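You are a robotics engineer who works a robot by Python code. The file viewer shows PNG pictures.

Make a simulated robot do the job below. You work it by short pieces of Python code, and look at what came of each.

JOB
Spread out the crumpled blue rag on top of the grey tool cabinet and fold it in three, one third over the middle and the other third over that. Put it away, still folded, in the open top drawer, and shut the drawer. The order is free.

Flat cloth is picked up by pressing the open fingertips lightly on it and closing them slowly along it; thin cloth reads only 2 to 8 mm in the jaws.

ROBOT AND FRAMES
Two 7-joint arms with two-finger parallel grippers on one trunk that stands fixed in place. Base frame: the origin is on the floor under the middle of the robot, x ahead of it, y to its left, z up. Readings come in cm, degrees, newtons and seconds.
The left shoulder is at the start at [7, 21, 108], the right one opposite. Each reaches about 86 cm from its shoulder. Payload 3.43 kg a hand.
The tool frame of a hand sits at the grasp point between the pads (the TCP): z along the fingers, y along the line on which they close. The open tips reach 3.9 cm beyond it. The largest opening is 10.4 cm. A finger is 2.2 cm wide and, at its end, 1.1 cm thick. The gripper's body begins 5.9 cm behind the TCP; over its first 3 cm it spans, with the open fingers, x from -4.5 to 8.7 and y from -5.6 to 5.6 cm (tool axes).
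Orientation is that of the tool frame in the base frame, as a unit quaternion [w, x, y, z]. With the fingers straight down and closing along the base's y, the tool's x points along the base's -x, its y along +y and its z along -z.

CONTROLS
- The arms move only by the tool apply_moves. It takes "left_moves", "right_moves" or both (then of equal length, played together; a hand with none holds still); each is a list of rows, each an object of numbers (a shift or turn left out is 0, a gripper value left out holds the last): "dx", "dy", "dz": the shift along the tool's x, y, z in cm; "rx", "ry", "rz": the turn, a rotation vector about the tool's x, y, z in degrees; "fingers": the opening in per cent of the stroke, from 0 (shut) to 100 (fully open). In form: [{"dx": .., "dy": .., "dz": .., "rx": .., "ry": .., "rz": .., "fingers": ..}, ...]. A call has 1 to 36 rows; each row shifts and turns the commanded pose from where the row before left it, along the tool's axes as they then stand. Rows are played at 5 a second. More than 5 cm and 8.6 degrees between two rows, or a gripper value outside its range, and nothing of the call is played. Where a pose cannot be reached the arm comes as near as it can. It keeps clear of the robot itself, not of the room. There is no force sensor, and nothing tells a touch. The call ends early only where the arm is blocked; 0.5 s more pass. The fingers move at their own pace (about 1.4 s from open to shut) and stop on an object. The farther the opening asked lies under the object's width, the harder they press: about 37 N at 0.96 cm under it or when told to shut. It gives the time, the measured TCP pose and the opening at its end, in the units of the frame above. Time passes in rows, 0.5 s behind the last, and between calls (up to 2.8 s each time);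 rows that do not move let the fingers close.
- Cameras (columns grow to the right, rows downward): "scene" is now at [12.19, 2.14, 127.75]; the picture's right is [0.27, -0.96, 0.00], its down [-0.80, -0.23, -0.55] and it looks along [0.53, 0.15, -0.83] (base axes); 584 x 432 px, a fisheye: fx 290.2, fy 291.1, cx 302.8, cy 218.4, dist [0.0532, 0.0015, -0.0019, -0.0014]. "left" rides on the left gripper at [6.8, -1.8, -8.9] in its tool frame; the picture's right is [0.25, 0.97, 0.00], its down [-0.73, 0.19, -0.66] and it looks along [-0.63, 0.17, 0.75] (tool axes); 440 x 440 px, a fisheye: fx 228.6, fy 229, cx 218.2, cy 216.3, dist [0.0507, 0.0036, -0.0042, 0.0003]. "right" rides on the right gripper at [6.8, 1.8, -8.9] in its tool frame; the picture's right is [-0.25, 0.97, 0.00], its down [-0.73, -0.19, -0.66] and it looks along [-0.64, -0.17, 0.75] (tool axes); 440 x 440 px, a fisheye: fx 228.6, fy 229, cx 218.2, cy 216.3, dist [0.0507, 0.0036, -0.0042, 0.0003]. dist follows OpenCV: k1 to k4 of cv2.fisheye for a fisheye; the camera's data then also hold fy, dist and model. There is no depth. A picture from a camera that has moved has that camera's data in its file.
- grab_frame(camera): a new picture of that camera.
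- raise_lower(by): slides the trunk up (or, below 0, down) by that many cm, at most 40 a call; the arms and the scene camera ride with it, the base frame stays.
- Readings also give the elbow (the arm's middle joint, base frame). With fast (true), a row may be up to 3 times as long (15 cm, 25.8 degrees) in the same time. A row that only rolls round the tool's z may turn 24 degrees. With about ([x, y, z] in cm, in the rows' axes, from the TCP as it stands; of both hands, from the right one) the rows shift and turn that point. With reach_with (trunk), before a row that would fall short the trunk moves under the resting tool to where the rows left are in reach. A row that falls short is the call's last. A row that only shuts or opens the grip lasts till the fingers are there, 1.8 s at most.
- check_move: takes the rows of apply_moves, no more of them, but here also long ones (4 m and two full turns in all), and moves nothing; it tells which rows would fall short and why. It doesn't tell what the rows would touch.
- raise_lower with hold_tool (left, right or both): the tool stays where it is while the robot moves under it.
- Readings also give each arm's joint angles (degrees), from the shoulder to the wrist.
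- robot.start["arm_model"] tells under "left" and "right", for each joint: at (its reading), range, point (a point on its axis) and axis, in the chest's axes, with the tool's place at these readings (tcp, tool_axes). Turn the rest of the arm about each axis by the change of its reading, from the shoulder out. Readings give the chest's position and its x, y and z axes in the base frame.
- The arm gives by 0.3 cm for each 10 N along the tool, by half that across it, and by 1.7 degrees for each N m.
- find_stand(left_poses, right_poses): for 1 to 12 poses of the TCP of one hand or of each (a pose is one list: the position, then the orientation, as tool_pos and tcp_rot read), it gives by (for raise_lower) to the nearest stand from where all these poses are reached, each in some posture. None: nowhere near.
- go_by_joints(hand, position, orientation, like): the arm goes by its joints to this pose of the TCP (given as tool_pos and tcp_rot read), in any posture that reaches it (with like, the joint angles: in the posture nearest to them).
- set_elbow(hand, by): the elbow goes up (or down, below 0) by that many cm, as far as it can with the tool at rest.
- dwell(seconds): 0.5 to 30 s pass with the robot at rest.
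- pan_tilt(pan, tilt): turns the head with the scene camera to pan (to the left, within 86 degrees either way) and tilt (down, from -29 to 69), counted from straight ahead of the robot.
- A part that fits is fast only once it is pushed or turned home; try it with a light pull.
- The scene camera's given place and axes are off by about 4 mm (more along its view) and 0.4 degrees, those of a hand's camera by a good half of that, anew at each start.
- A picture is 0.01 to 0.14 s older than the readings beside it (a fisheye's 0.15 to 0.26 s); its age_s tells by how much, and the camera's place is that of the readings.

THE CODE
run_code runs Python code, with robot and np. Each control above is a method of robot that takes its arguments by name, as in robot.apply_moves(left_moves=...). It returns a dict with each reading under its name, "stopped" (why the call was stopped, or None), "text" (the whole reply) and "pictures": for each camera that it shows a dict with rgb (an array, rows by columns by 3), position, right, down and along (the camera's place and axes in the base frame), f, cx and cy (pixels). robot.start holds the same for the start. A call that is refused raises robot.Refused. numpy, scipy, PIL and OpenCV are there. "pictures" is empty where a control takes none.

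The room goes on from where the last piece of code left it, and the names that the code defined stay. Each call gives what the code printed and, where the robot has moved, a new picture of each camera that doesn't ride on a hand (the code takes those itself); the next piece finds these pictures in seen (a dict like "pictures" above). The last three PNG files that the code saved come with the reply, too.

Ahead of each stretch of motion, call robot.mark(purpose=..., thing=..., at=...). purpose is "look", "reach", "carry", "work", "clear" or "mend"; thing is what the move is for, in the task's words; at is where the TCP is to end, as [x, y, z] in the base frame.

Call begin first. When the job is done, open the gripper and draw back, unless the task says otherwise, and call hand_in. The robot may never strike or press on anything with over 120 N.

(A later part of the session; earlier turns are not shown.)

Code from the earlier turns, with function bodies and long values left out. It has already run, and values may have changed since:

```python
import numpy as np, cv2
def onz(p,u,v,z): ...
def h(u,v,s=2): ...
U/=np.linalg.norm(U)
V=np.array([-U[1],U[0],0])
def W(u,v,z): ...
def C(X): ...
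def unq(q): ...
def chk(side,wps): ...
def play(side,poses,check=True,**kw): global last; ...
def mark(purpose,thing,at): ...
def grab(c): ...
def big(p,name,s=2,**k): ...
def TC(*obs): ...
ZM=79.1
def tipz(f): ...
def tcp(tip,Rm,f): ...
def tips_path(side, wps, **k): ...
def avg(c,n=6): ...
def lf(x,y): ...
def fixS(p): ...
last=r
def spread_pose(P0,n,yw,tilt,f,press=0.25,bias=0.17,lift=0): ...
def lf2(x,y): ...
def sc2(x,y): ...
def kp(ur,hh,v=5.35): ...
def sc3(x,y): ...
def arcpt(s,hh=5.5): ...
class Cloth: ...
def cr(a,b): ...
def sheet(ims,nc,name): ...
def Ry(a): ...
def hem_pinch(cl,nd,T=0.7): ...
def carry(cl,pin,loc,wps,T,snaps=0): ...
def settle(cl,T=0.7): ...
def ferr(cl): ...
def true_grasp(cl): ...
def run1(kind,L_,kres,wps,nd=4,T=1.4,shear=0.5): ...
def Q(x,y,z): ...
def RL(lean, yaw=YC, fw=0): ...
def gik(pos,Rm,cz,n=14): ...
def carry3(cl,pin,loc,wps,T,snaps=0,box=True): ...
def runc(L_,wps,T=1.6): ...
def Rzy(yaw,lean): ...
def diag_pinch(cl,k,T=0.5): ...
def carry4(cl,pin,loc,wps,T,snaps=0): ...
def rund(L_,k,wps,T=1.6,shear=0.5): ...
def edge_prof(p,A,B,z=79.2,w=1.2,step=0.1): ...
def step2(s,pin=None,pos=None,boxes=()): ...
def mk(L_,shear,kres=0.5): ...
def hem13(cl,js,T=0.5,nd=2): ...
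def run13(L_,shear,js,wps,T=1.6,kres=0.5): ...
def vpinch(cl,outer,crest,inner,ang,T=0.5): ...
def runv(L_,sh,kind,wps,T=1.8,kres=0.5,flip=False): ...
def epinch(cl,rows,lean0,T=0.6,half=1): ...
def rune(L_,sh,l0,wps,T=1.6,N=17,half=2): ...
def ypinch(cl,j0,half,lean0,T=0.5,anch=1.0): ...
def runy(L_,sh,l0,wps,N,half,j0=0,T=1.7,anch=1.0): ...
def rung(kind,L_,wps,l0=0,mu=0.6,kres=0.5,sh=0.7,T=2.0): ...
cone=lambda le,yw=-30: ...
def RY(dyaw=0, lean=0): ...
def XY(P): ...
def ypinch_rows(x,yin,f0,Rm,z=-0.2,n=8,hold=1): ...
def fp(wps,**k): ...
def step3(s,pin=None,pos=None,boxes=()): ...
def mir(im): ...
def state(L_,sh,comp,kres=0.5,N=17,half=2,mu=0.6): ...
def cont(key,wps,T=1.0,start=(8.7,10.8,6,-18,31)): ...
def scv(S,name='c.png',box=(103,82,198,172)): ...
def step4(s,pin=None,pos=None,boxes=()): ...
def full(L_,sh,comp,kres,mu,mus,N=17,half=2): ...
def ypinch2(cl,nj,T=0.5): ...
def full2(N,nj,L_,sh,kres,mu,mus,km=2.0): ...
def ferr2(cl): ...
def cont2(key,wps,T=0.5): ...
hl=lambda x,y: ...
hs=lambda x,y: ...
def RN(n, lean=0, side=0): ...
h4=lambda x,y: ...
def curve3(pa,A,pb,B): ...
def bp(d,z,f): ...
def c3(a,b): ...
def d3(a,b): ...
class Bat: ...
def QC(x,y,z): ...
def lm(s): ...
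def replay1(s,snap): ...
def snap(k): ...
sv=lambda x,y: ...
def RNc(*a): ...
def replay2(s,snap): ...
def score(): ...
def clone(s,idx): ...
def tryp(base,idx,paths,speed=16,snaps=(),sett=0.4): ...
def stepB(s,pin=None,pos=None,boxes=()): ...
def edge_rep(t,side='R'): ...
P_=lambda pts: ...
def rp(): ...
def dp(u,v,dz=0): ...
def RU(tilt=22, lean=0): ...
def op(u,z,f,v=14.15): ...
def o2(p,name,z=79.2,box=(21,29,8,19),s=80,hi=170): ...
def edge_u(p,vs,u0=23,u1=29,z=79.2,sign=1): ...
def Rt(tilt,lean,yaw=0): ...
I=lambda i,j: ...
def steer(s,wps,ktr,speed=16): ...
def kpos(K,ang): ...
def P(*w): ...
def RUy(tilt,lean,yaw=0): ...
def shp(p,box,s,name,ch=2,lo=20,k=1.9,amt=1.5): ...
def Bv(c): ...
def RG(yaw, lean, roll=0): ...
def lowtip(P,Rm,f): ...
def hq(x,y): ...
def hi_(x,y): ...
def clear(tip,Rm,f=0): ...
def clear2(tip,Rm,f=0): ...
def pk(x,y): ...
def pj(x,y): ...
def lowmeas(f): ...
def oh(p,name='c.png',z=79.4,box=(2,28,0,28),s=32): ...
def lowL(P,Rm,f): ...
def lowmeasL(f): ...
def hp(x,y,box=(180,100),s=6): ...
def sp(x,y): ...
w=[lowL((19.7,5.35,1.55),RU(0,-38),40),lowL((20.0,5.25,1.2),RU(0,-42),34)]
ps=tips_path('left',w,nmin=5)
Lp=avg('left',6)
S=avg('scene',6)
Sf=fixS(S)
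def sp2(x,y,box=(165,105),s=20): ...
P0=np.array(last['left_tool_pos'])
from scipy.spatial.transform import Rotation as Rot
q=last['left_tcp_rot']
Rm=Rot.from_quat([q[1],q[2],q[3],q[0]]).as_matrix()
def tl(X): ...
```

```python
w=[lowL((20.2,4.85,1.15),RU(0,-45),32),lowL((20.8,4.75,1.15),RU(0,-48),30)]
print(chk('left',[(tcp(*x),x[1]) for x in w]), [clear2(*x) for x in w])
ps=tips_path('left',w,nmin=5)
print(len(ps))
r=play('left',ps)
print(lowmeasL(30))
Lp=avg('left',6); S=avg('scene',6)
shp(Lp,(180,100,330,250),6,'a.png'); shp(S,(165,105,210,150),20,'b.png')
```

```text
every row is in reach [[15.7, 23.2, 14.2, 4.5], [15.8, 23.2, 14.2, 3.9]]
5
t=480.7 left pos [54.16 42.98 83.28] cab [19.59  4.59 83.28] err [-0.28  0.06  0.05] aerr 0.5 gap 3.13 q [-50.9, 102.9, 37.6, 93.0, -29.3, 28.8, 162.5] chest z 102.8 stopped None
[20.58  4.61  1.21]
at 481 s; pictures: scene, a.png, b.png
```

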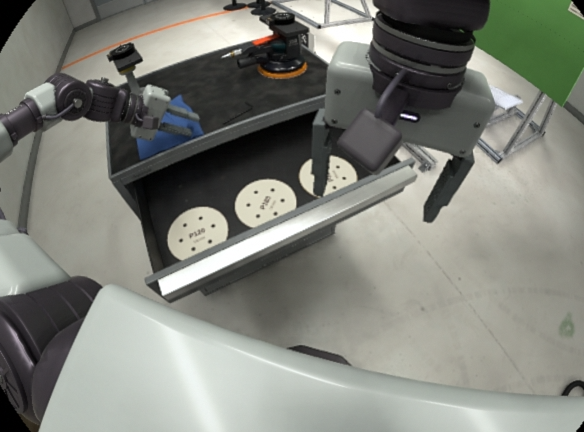

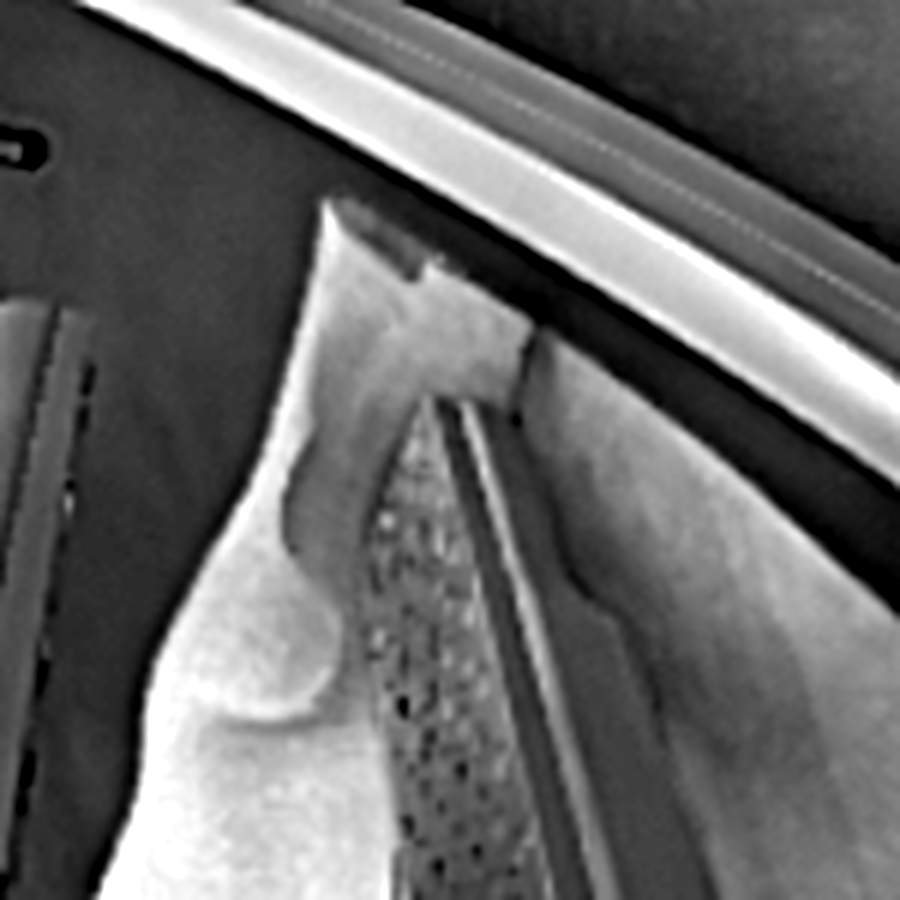

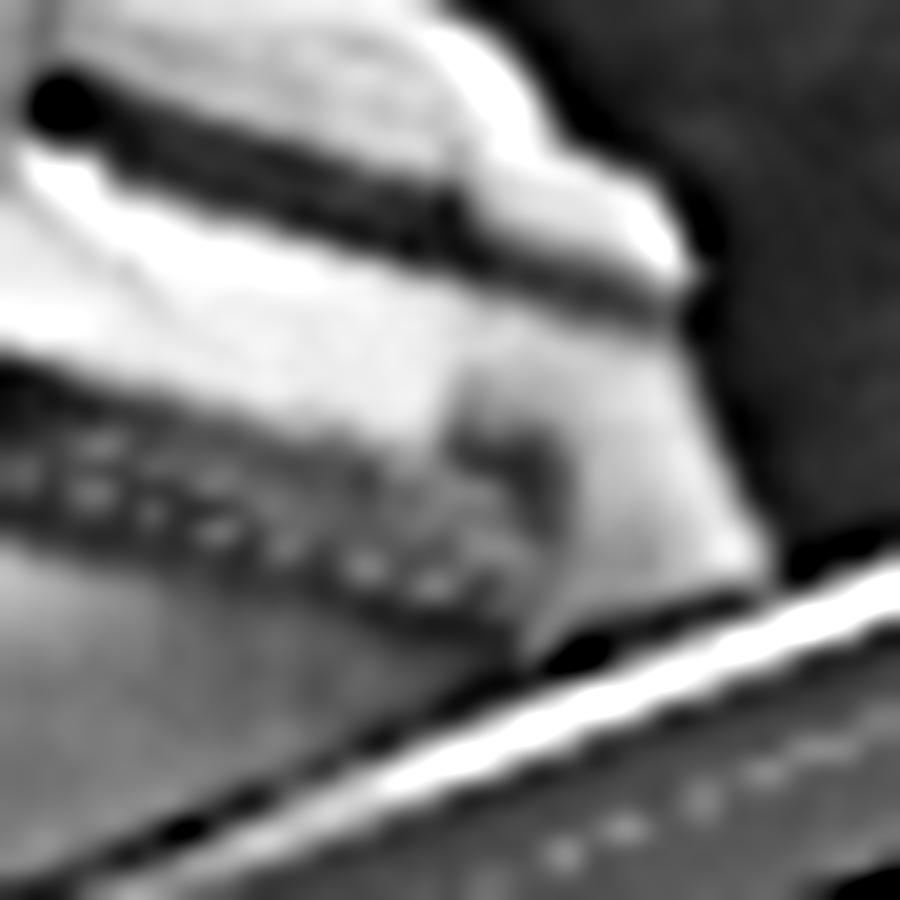

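```python
mark('mend','blue rag',W(18.2,10,ZM+3.5))
R0=RU(0,0)
w=[lowL((19.6,4.75,2.3),RU(0,-45),32),lowL((17.5,6.0,3.8),RU(0,-28),42),lowL((15.6,10.0,3.2),R0,50)]
print(chk('left',[(tcp(*x),x[1]) for x in w]), [clear2(*x) for x in w])
ps=tips_path('left',w,nmin=8)
print(len(ps))
r=play('left',ps)
print(lowmeasL(50))
Lp=avg('left',6); S=avg('scene',6)
big(Lp,'a.png',2); scv(S,'b.png'); oh(Lp,'c.png',z=79.3)
```

```text
every row is in reach [[15.8, 23.3, 14.3, 5.6], [14.5, 22.2, 13.0, 10.0], [10.9, 18.8, 10.0, 12.2]]
9
t=483.0 left pos [56.89 47.6  85.44] cab [18.18  9.77 85.44] err [-0.17 -0.15  0.09] aerr 0.6 gap 5.12 q [-55.2, 143.3, 23.1, 64.1, -59.5, 42.8, 157.3] chest z 102.84 stopped None
[15.61  9.8   3.26]
[19.95  2.94 94.54]
at 483 s; pictures: scene, a.png, b.png, c.png
```

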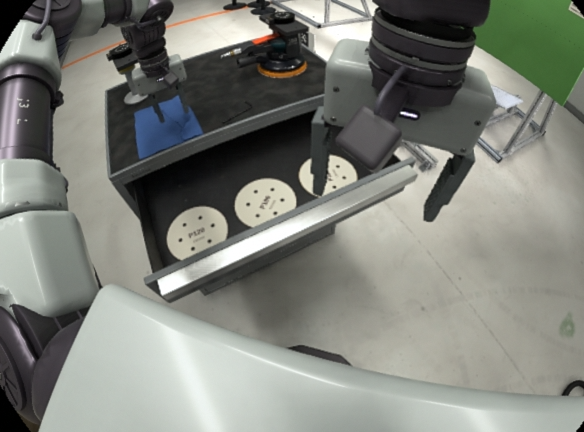

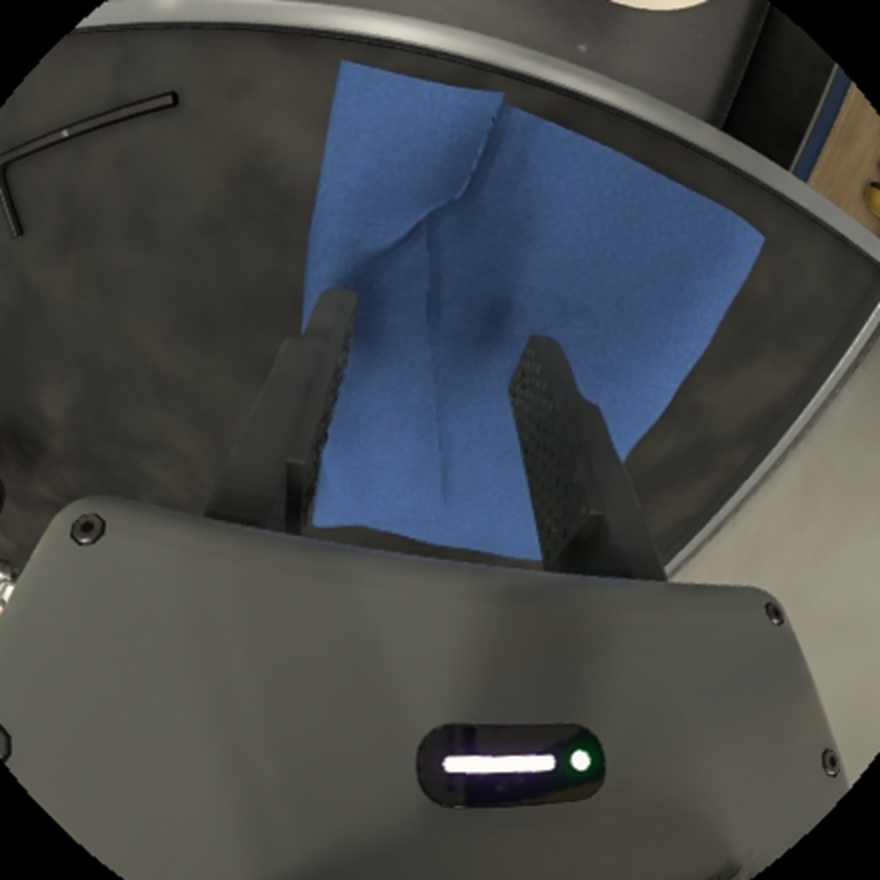

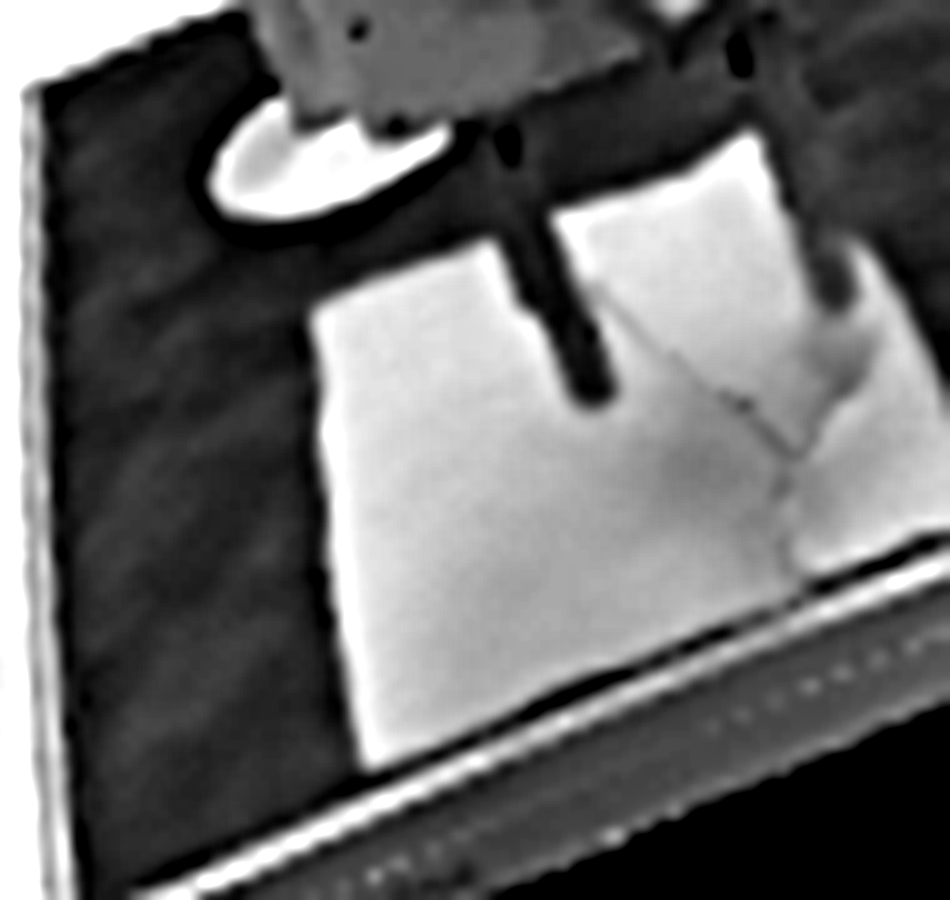

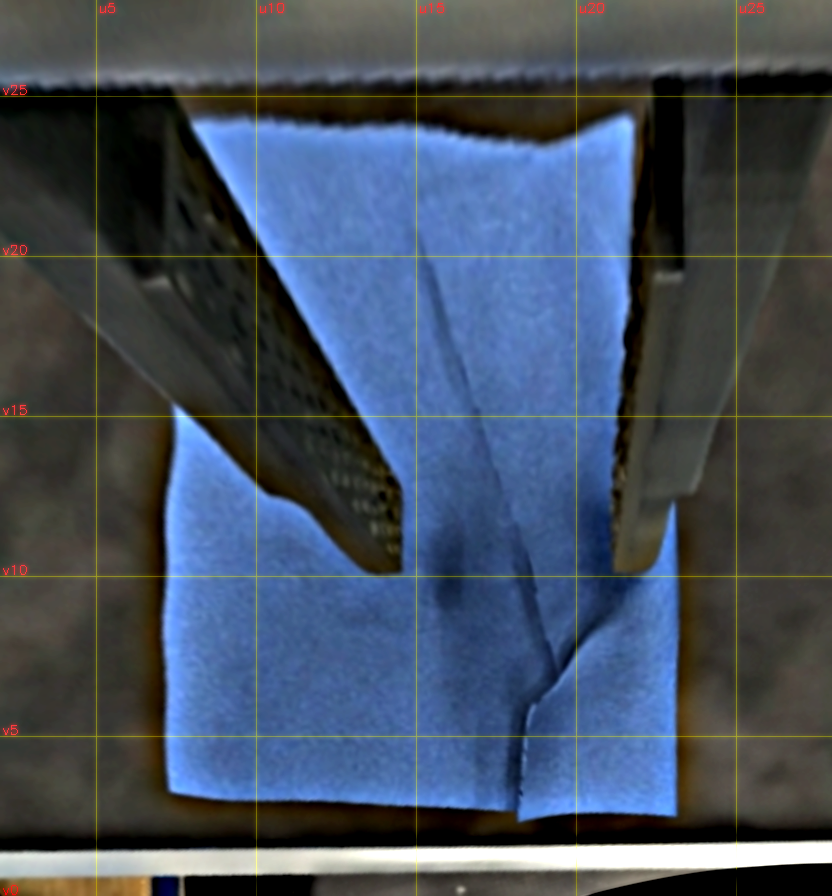

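```python
Sf=fixS(S)
shp(Lp,(150,20,300,170),6,'a.png'); shp(S,(160,105,205,150),20,'b.png')
for name,(x,y) in dict(K1=(503,93),kink=(460,197),junc=(428,213),r1=(400,243),r2=(362,262),e1=(427,290),fold=(342,61)).items():
    print(name,[np.round(C(onz(Lp,*h(x,y),ZM+z))[:2],2).tolist() for z in (0.2,1,1.5,2,2.5)])
for name,(x,y) in dict(K1=(797,578),kink=(783,490),junc=(800,455),r1=(830,405),r2=(862,372),e1=(742,403)).items():
    print(name,[np.round(C(onz(Sf,*sp(x,y),ZM+z))[:2],2).tolist() for z in (0.2,1,1.5,2,2.5)])
```

```text
K1 [[18.21, 2.37], [18.3, 2.4], [18.36, 2.42], [18.41, 2.43], [18.47, 2.45]]
kink [[18.55, 5.93], [18.62, 5.77], [18.66, 5.68], [18.71, 5.58], [18.76, 5.48]]
junc [[19.41, 6.72], [19.44, 6.52], [19.45, 6.4], [19.47, 6.27], [19.49, 6.15]]
r1 [[20.07, 7.97], [20.06, 7.7], [20.06, 7.54], [20.06, 7.37], [20.05, 7.21]]
r2 [[21.21, 8.95], [21.15, 8.63], [21.1, 8.43], [21.06, 8.24], [21.02, 8.04]]
e1 [[18.76, 9.44], [18.82, 9.1], [18.86, 8.89], [18.9, 8.67], [18.94, 8.46]]
fold [[23.08, 2.55], [22.92, 2.57], [22.81, 2.58], [22.71, 2.6], [22.61, 2.61]]
K1 [[17.89, 3.57], [17.93, 2.51], [17.95, 1.84], [17.97, 1.18], [17.99, 0.51]]
kink [[18.27, 7.12], [18.3, 5.99], [18.31, 5.28], [18.33, 4.58], [18.34, 3.88]]
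junc [[18.95, 8.25], [18.97, 7.1], [18.97, 6.38], [18.98, 5.66], [18.99, 4.94]]
r1 [[20.09, 9.82], [20.08, 8.64], [20.07, 7.91], [20.07, 7.17], [20.06, 6.44]]
r2 [[21.14, 10.7], [21.12, 9.5], [21.1, 8.76], [21.08, 8.01], [21.06, 7.26]]
e1 [[18.01, 11.37], [18.04, 10.16], [18.06, 9.41], [18.08, 8.66], [18.09, 7.9]]
at 483 s; pictures: a.png, b.png
```

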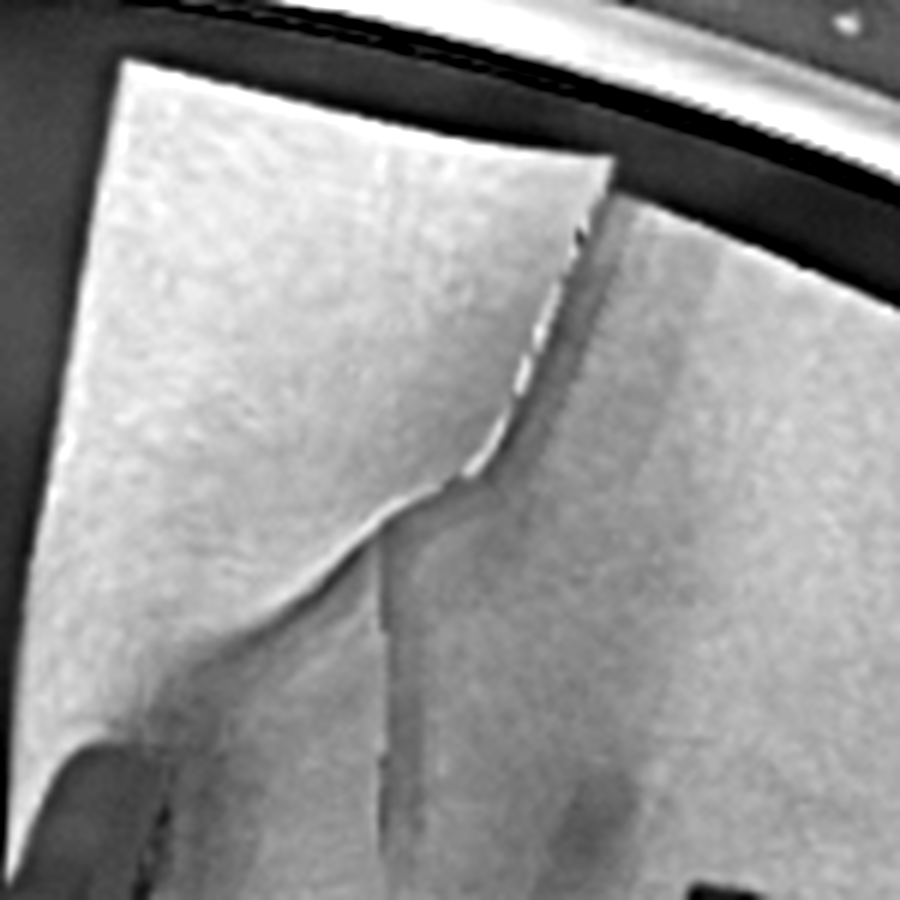

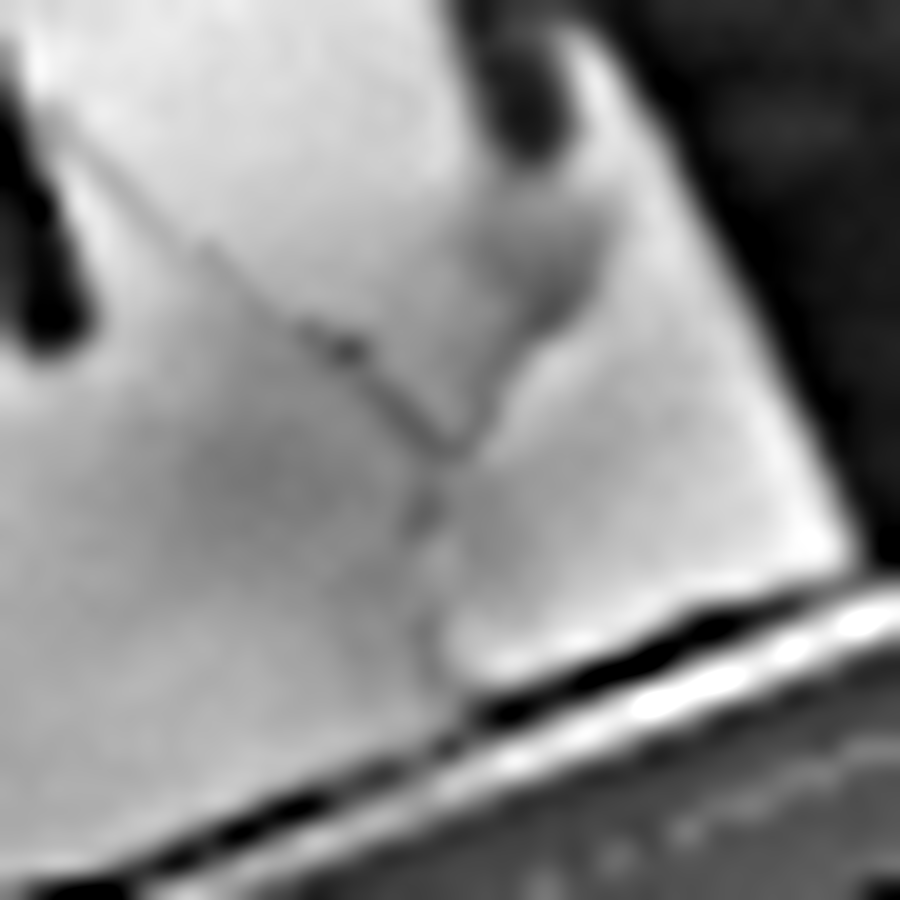

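```python
mark('reach','blue rag',W(18.6,11.5,ZM+2.9))
Rp=RU(0,-2)
c=(18.6,11.55)
w=[(W(*c,ZM+1.2),Rp,53),(W(*c,ZM-0.12),Rp,53)]
print(chk('left',[(tcp(*x),x[1]) for x in w]))
r=play('left',tips_path('left',w,nmin=5))
print(lowmeasL(53))
Lp=avg('left',4); shp(Lp,(150,80,300,230),6,'a.png')
w=[(W(*c,ZM-0.12),Rp,33)]
r=play('left',tips_path('left',w,nmin=6))
print(lowmeasL(33))
Lp=avg('left',6); S=avg('scene',6)
shp(Lp,(150,80,300,230),6,'b.png'); scv(S,'c.png')
```

```text
every row is in reach
t=484.4 left pos [58.31 48.57 82.32] cab [18.48 11.47 82.32] err [-0.07 -0.05  0.24] aerr 0.6 gap 5.46 q [-60.9, 142.9, 24.1, 59.2, -55.4, 43.1, 157.0] chest z 102.85 stopped None
[15.84 11.5   0.02]
t=510.1 left pos [58.18 48.62 81.9 ] cab [18.35 11.41 81.9 ] err [-0.21  0.01  0.16] aerr 0.6 gap 3.24 q [-61.2, 142.3, 24.7, 59.7, -55.3, 42.3, 157.7] chest z 102.84 stopped None
[16.75 11.42 -0.03]
at 510 s; pictures: scene, a.png, b.png, c.png
```

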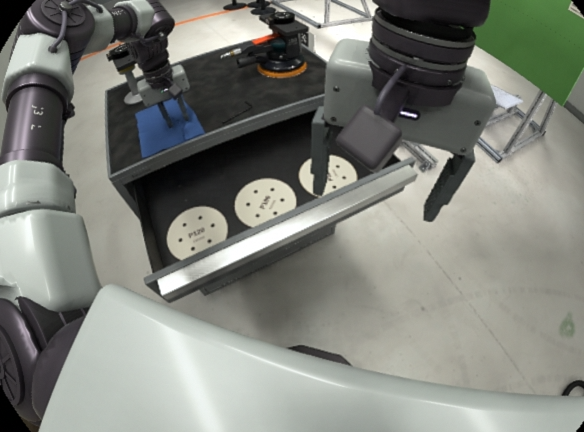

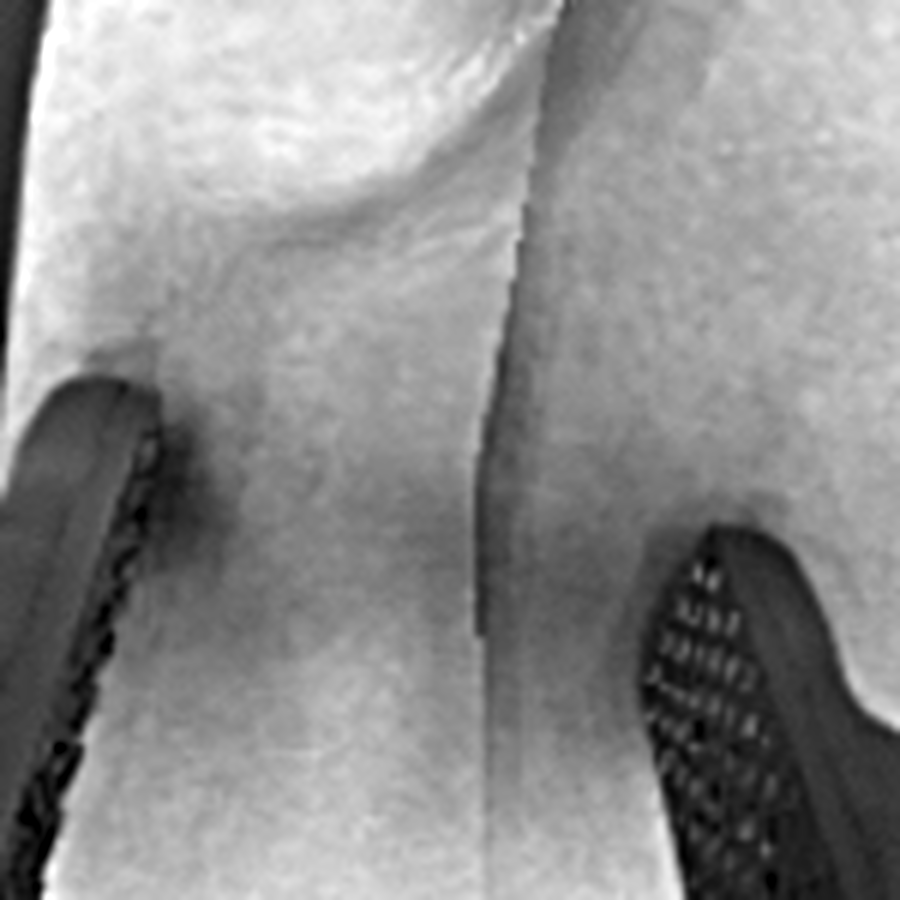

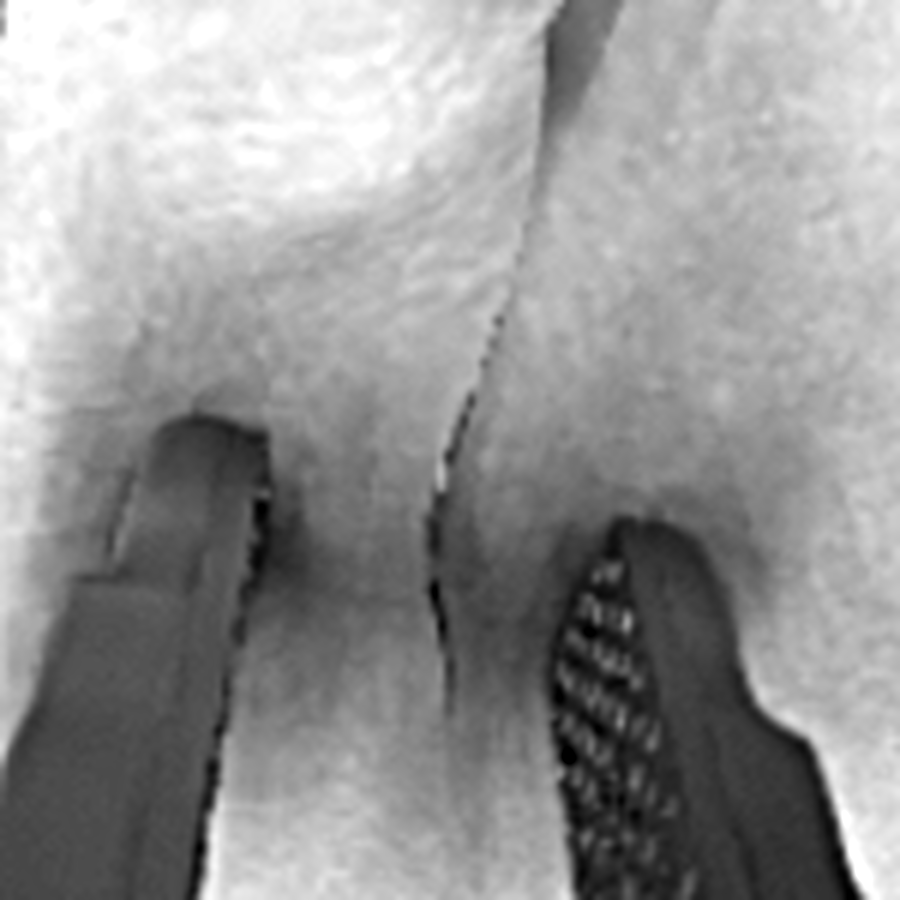

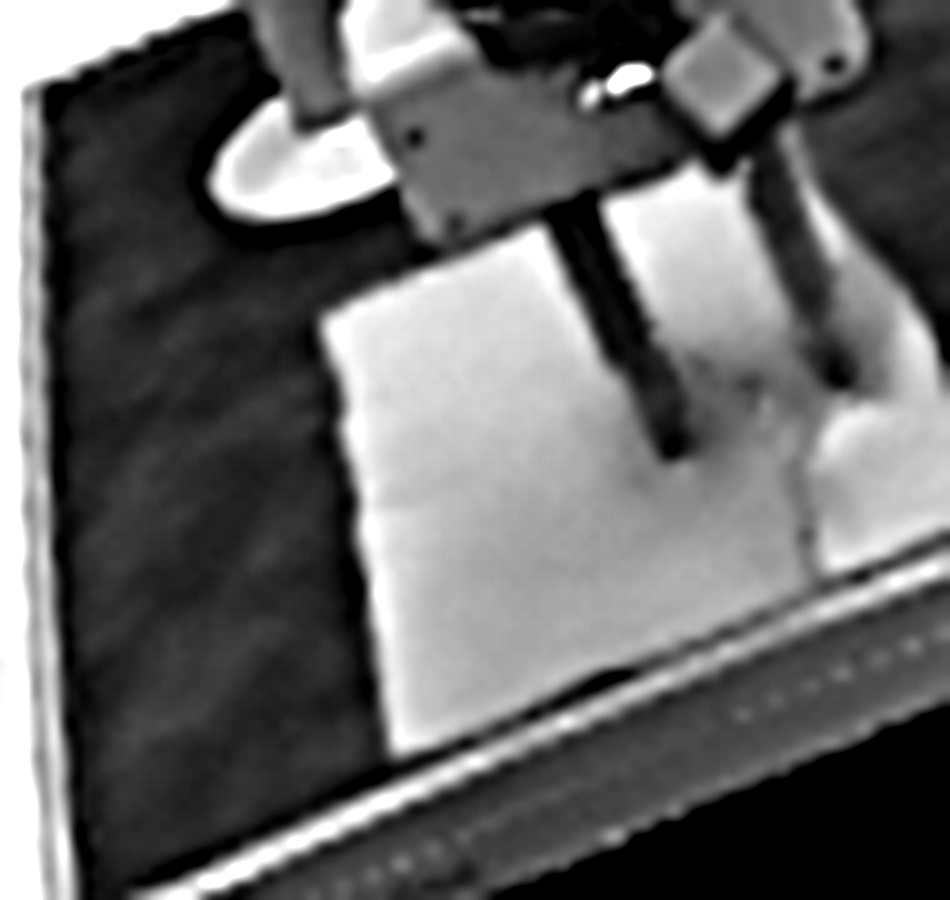

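```python
Sf=fixS(S)
shp(S,(160,100,205,145),20,'b.png'); big(Lp,'a.png',2)
for name,(x,y) in dict(kink=(433,540),f1=(500,320),b1=(450,690),ltipf=(620,522),ltipb=(552,660),rtipf=(268,440)).items():
    print(name,[np.round(C(onz(Lp,*hp(x,y,(150,80)),ZM+z))[:2],2).tolist() for z in (0,1,1.5,2,2.5,3)])
for name,(x,y) in dict(a=(750,383),b=(705,365),c=(808,440),lt=(672,455),rt=(843,388)).items():
    print(name,[np.round(C(onz(Sf,*sp(x,y),ZM+z))[:2],2).tolist() for z in (0,1,1.5,2,2.5,3)])
oh(Lp,'c.png',z=79.3)
```

```text
kink [[18.45, 11.05], [18.57, 10.5], [18.64, 10.23], [18.7, 9.96], [18.76, 9.68], [18.82, 9.41]]
f1 [[18.49, 8.7], [18.6, 8.35], [18.66, 8.18], [18.72, 8.0], [18.78, 7.83], [18.84, 7.65]]
b1 [[17.8, 12.74], [17.98, 12.05], [18.06, 11.7], [18.15, 11.36], [18.24, 11.01], [18.33, 10.66]]
ltipf [[16.77, 10.33], [17.04, 9.84], [17.17, 9.6], [17.3, 9.36], [17.43, 9.11], [17.57, 8.87]]
ltipb [[16.89, 12.06], [17.15, 11.43], [17.27, 11.11], [17.4, 10.8], [17.53, 10.48], [17.65, 10.16]]
rtipf [[20.24, 10.44], [20.21, 9.94], [20.19, 9.69], [20.18, 9.44], [20.16, 9.2], [20.15, 8.95]]
a [[18.36, 12.41], [18.39, 10.89], [18.4, 10.13], [18.42, 9.36], [18.43, 8.6], [18.45, 7.84]]
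b [[17.4, 14.01], [17.45, 12.45], [17.48, 11.67], [17.5, 10.88], [17.53, 10.1], [17.55, 9.32]]
c [[19.26, 9.02], [19.27, 7.58], [19.28, 6.85], [19.28, 6.13], [19.28, 5.4], [19.29, 4.68]]
lt [[15.9, 10.65], [15.98, 9.17], [16.02, 8.42], [16.07, 7.68], [16.11, 6.94], [16.15, 6.2]]
rt [[20.55, 10.63], [20.53, 9.15], [20.52, 8.4], [20.51, 7.66], [20.5, 6.92], [20.48, 6.18]]
[19.89  4.59 90.89]
at 510 s; pictures: b.png, a.png, c.png
```

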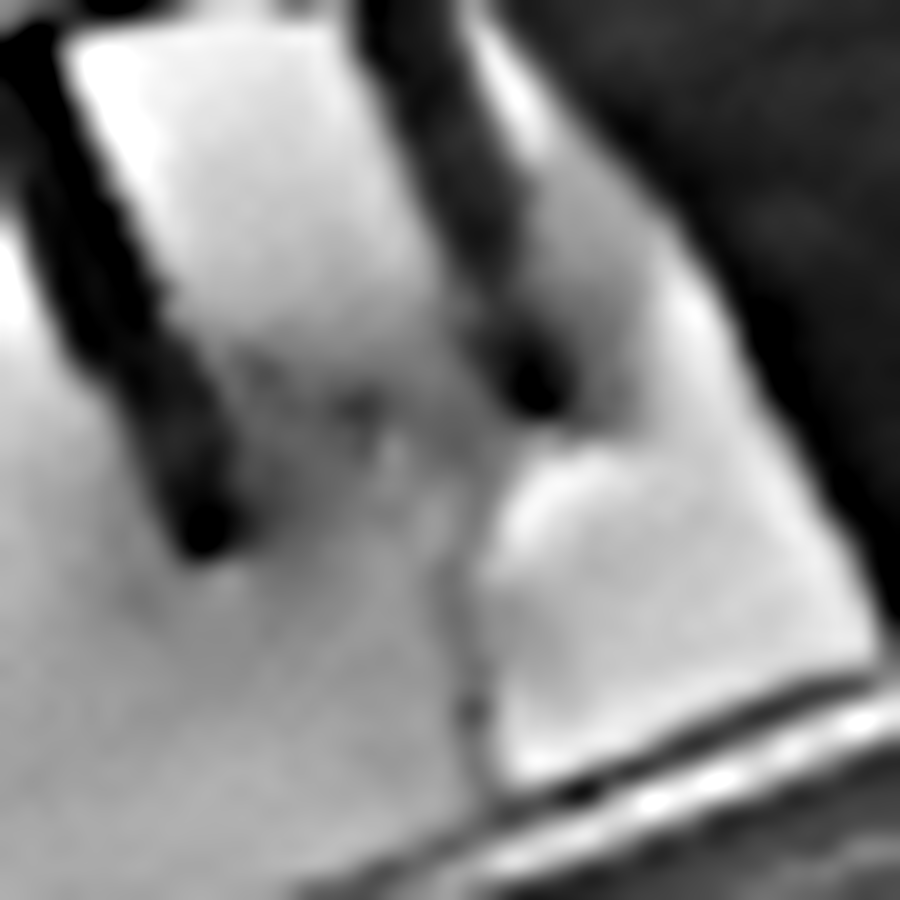

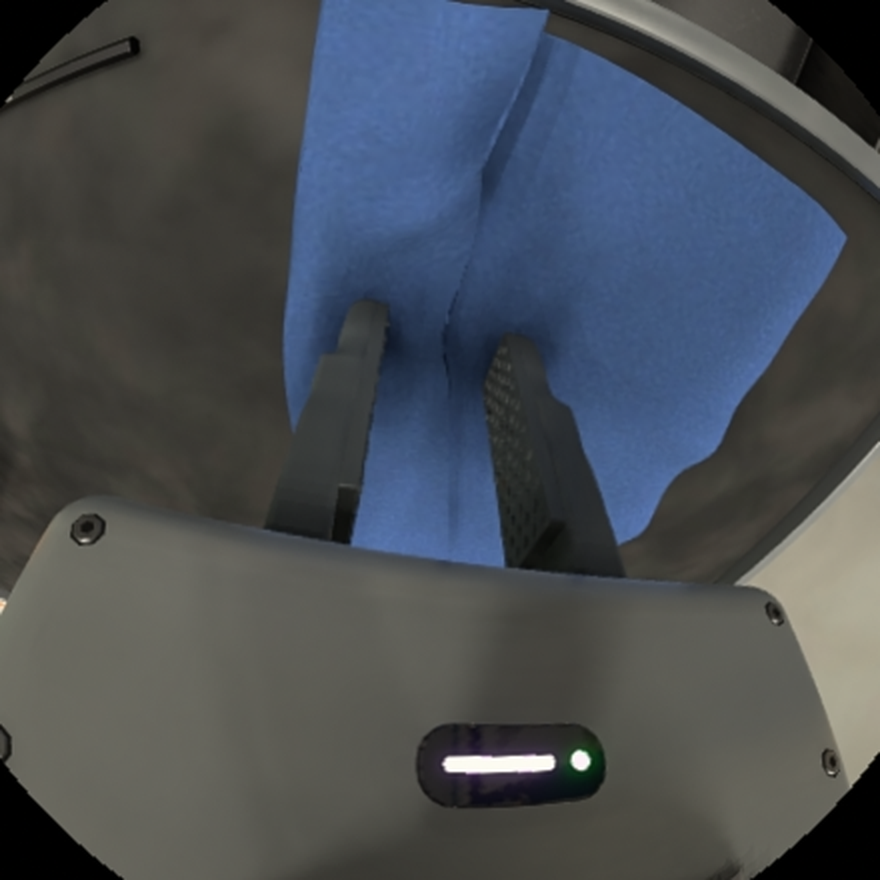

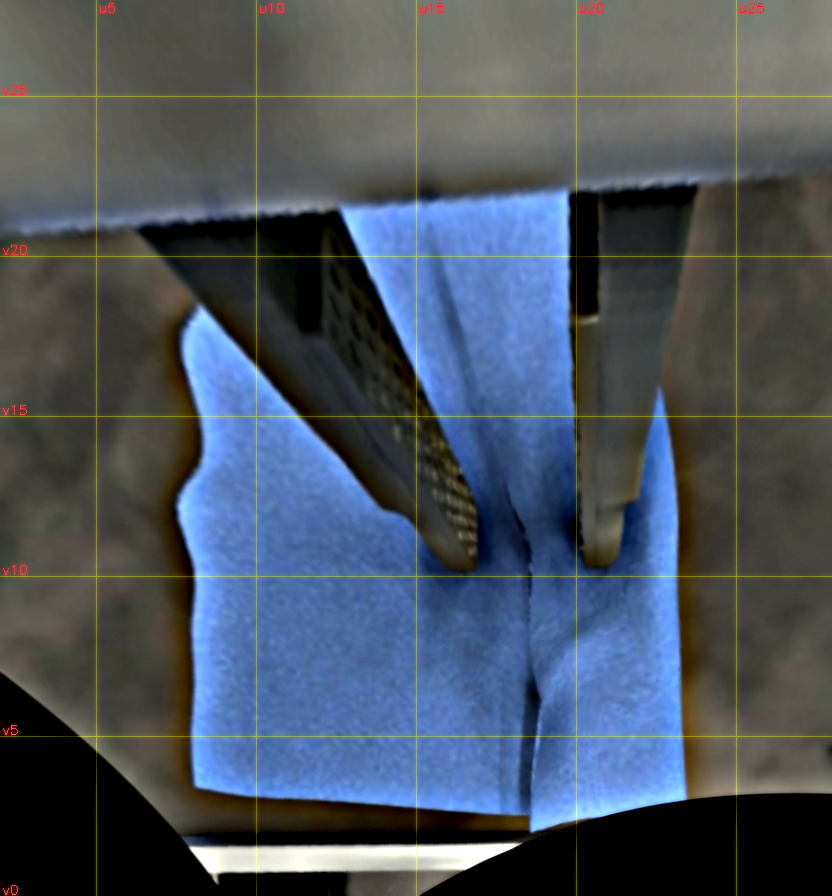

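```python
import dis
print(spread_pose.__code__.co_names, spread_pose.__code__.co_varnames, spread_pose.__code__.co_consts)
for f in (33,60,90):
    x=spread_pose(np.array([16.0,11.5]),np.array([1.0,0]),0,0,f)
    print(f,np.round(C(x[0]),2), np.round(np.degrees(np.arcsin(x[1][2,1])),2), x[2] if len(x)>2 else '', tipz(f))
```

```text
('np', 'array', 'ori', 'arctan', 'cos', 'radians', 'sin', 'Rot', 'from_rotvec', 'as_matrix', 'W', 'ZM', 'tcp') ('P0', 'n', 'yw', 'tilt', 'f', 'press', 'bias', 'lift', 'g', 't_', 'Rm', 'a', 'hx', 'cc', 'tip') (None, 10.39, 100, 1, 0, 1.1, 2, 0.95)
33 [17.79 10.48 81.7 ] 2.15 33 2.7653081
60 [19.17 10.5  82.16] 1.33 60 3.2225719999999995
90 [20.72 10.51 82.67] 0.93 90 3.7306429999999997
at 510 s; pictures: none, as the robot has not moved
```

```python
mark('mend','blue rag',W(19.6,7.0,ZM+6))
Rp=RU(0,-2.5)
w=[lowL((15.85,11.6,-0.2),Rp,43)]
ps=tips_path('left',w,nmin=4)
r=play('left',ps)
Ry=RUy(0,0,-50)
print(np.round(Ry[:,1]@np.array([[U[0],V[0]],[U[1],V[1]],[0,0]]),2))
w=[(W(18.1,11.4,ZM+2.6),RU(0,-1),43),(W(19.5,7.2,ZM+3.6),Ry,34)]
print(chk('left',[(tcp(*x),x[1]) for x in w]), [clear2(*x) for x in w])
r=play('left',tips_path('left',w,nmin=8))
Lp=avg('left',6); S=avg('scene',6)
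big(Lp,'a.png',2); scv(S,'b.png'); oh(Lp,'c.png',z=79.3)
```

```text
t=511.8 left pos [57.9  48.99 82.11] cab [17.89 11.46 82.11] err [-0.14 -0.05  0.18] aerr 0.7 gap 4.44 q [-60.5, 141.4, 24.6, 59.9, -55.2, 42.6, 157.0] chest z 102.84 stopped None
[-0.64  0.77]
every row is in reach [[9.5, 17.3, 8.3, 11.3], [12.2, 19.3, 12.0, 12.3]]
t=514.7 left pos [55.75 44.71 85.65] cab [19.46  6.94 85.65] err [-0.22 -0.15  0.17] aerr 0.5 gap 3.54 q [-49.1, 145.7, 15.3, 76.0, -48.3, 42.2, 120.2] chest z 102.84 stopped None
[15.36  1.25 94.55]
at 515 s; pictures: scene, a.png, b.png, c.png
```

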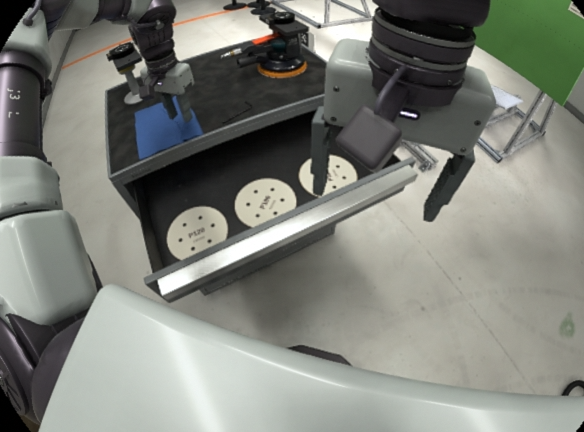

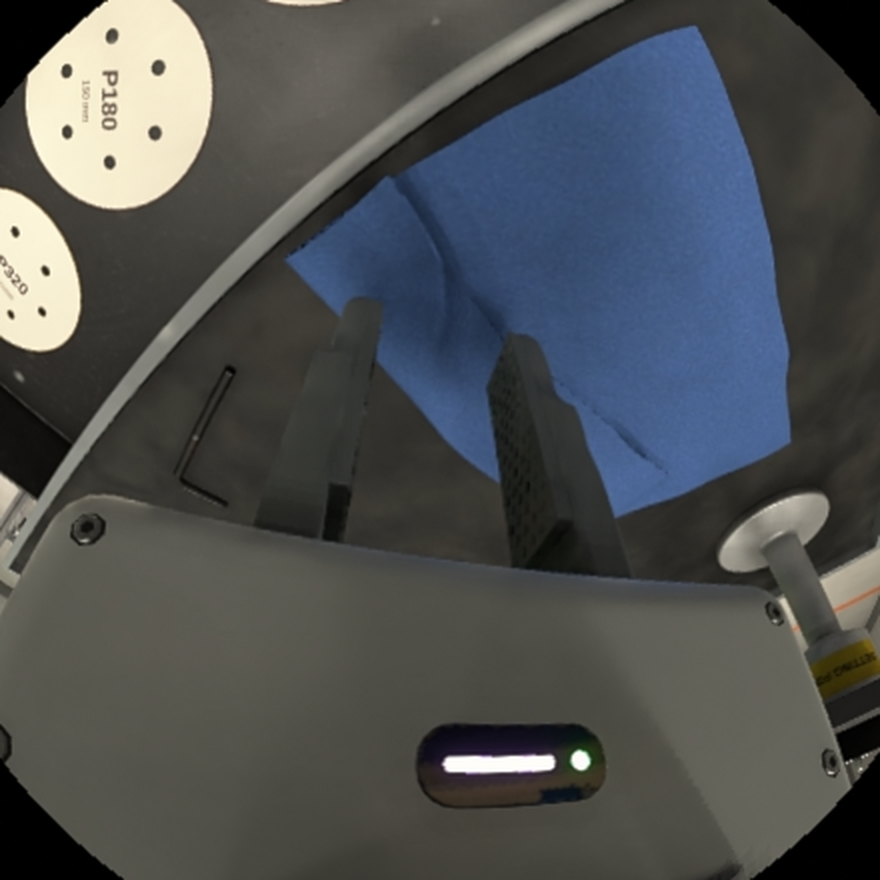

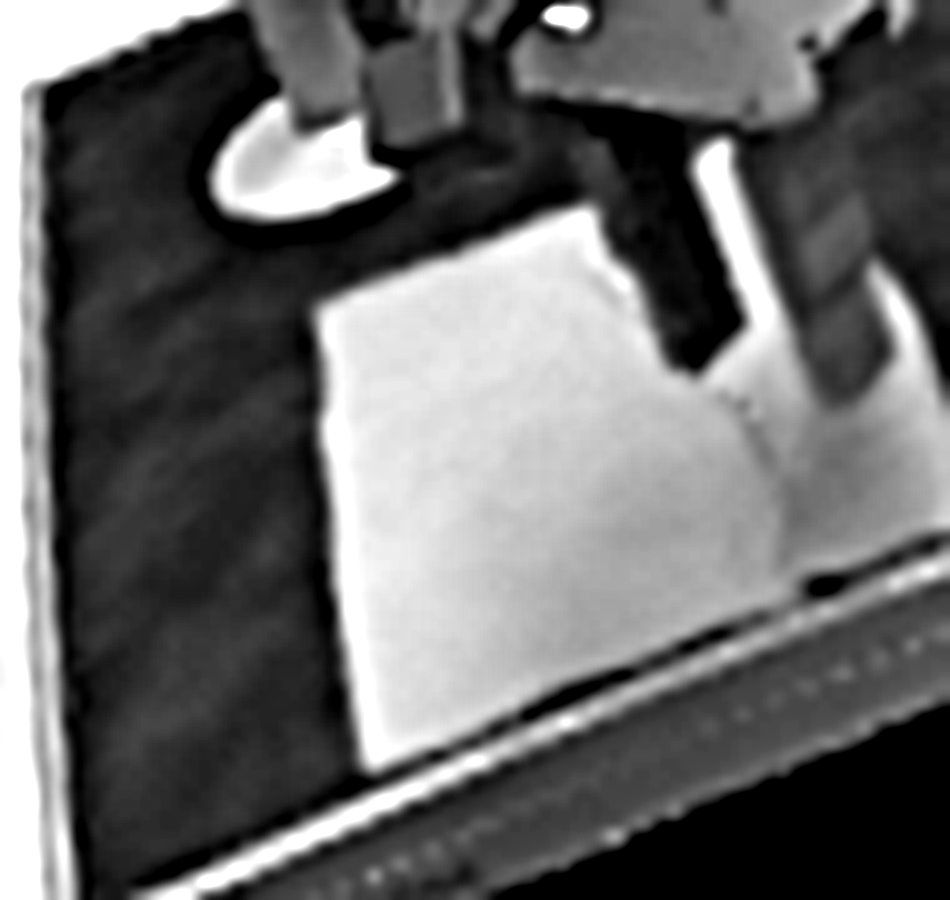

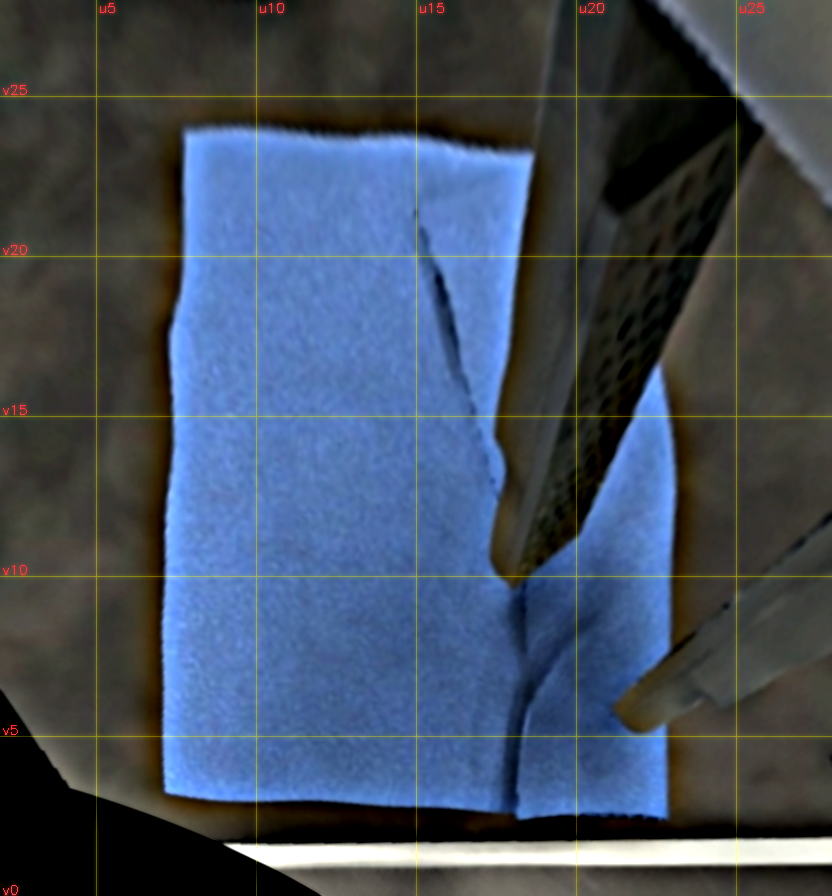

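```python
Sf=fixS(S)
shp(Lp,(135,70,285,220),6,'a.png',k=2.2); shp(S,(160,105,205,150),20,'b.png')
```

```text
at 515 s; pictures: a.png, b.png
```

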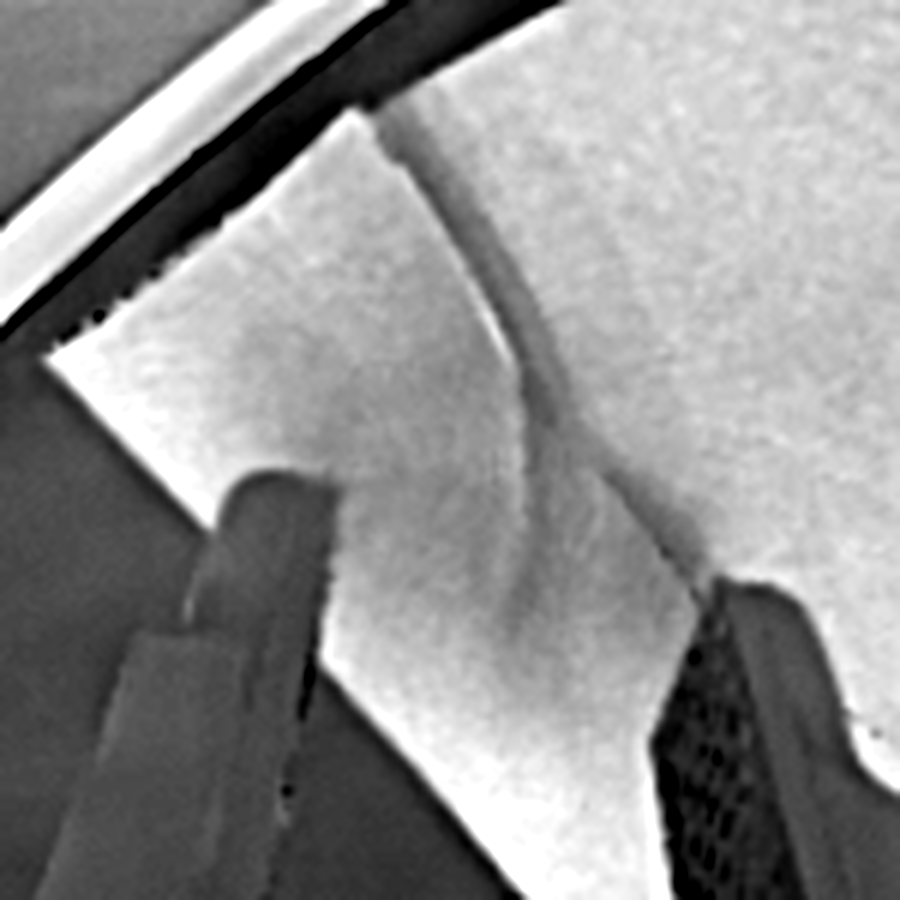

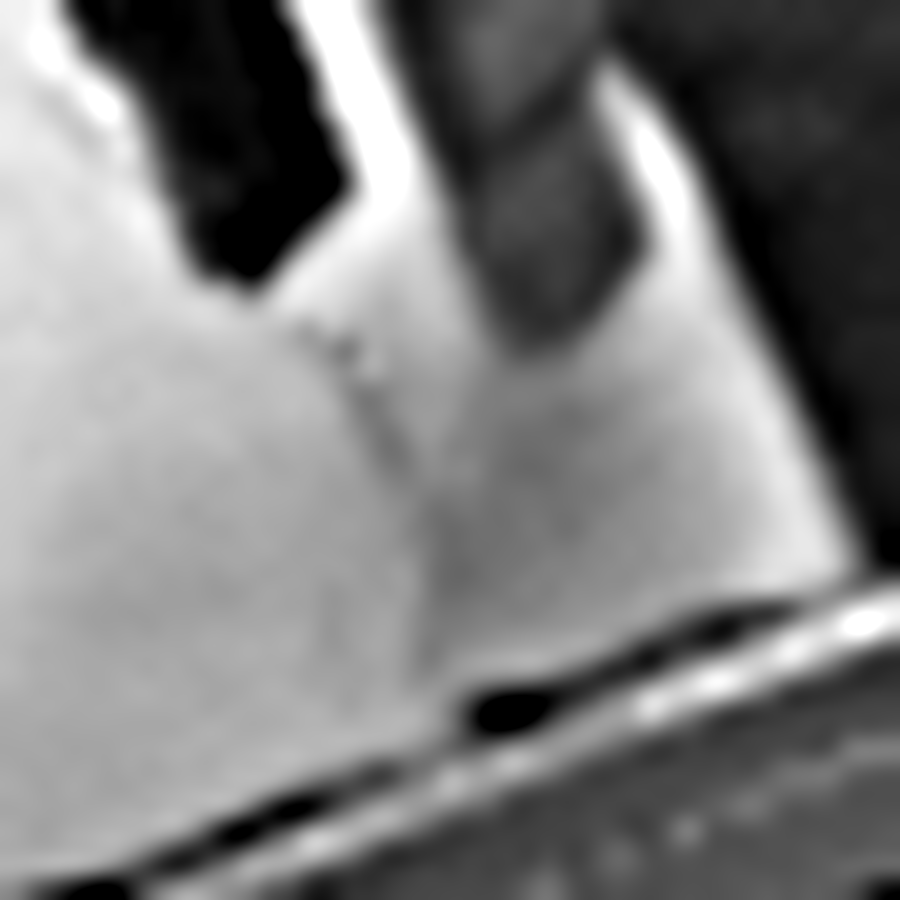

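```python
mark('reach','blue rag',W(19.0,10.4,ZM+2.8))
Ry=RUy(0,0,8)
w=[(W(19.15,10.0,ZM+2.2),RUy(0,0,2),30),(W(19.15,10.45,ZM+1.2),Ry,30),(W(19.15,10.45,ZM+0.05),Ry,30)]
print(chk('left',[(tcp(*x),x[1]) for x in w]), [clear2(*x) for x in w])
r=play('left',tips_path('left',w,nmin=8))
print(lowmeasL(30))
Lp=grab('left'); S=grab('scene')
shp(Lp,(150,80,300,230),6,'a.png'); shp(S,(160,100,205,145),20,'b.png')
```

```text
every row is in reach [[11.2, 19.0, 9.9, 10.8], [11.2, 18.7, 9.7, 9.8], [11.2, 18.7, 9.7, 8.7]]
t=517.4 left pos [57.61 47.35 82.09] cab [18.87 10.11 82.09] err [-0.44 -0.03  0.23] aerr 0.6 gap 3.16 q [-60.8, 142.6, 27.5, 61.8, -59.5, 39.7, 165.4] chest z 102.84 stopped None
[17.35  9.9   0.26]
at 517 s; pictures: scene, a.png, b.png
```

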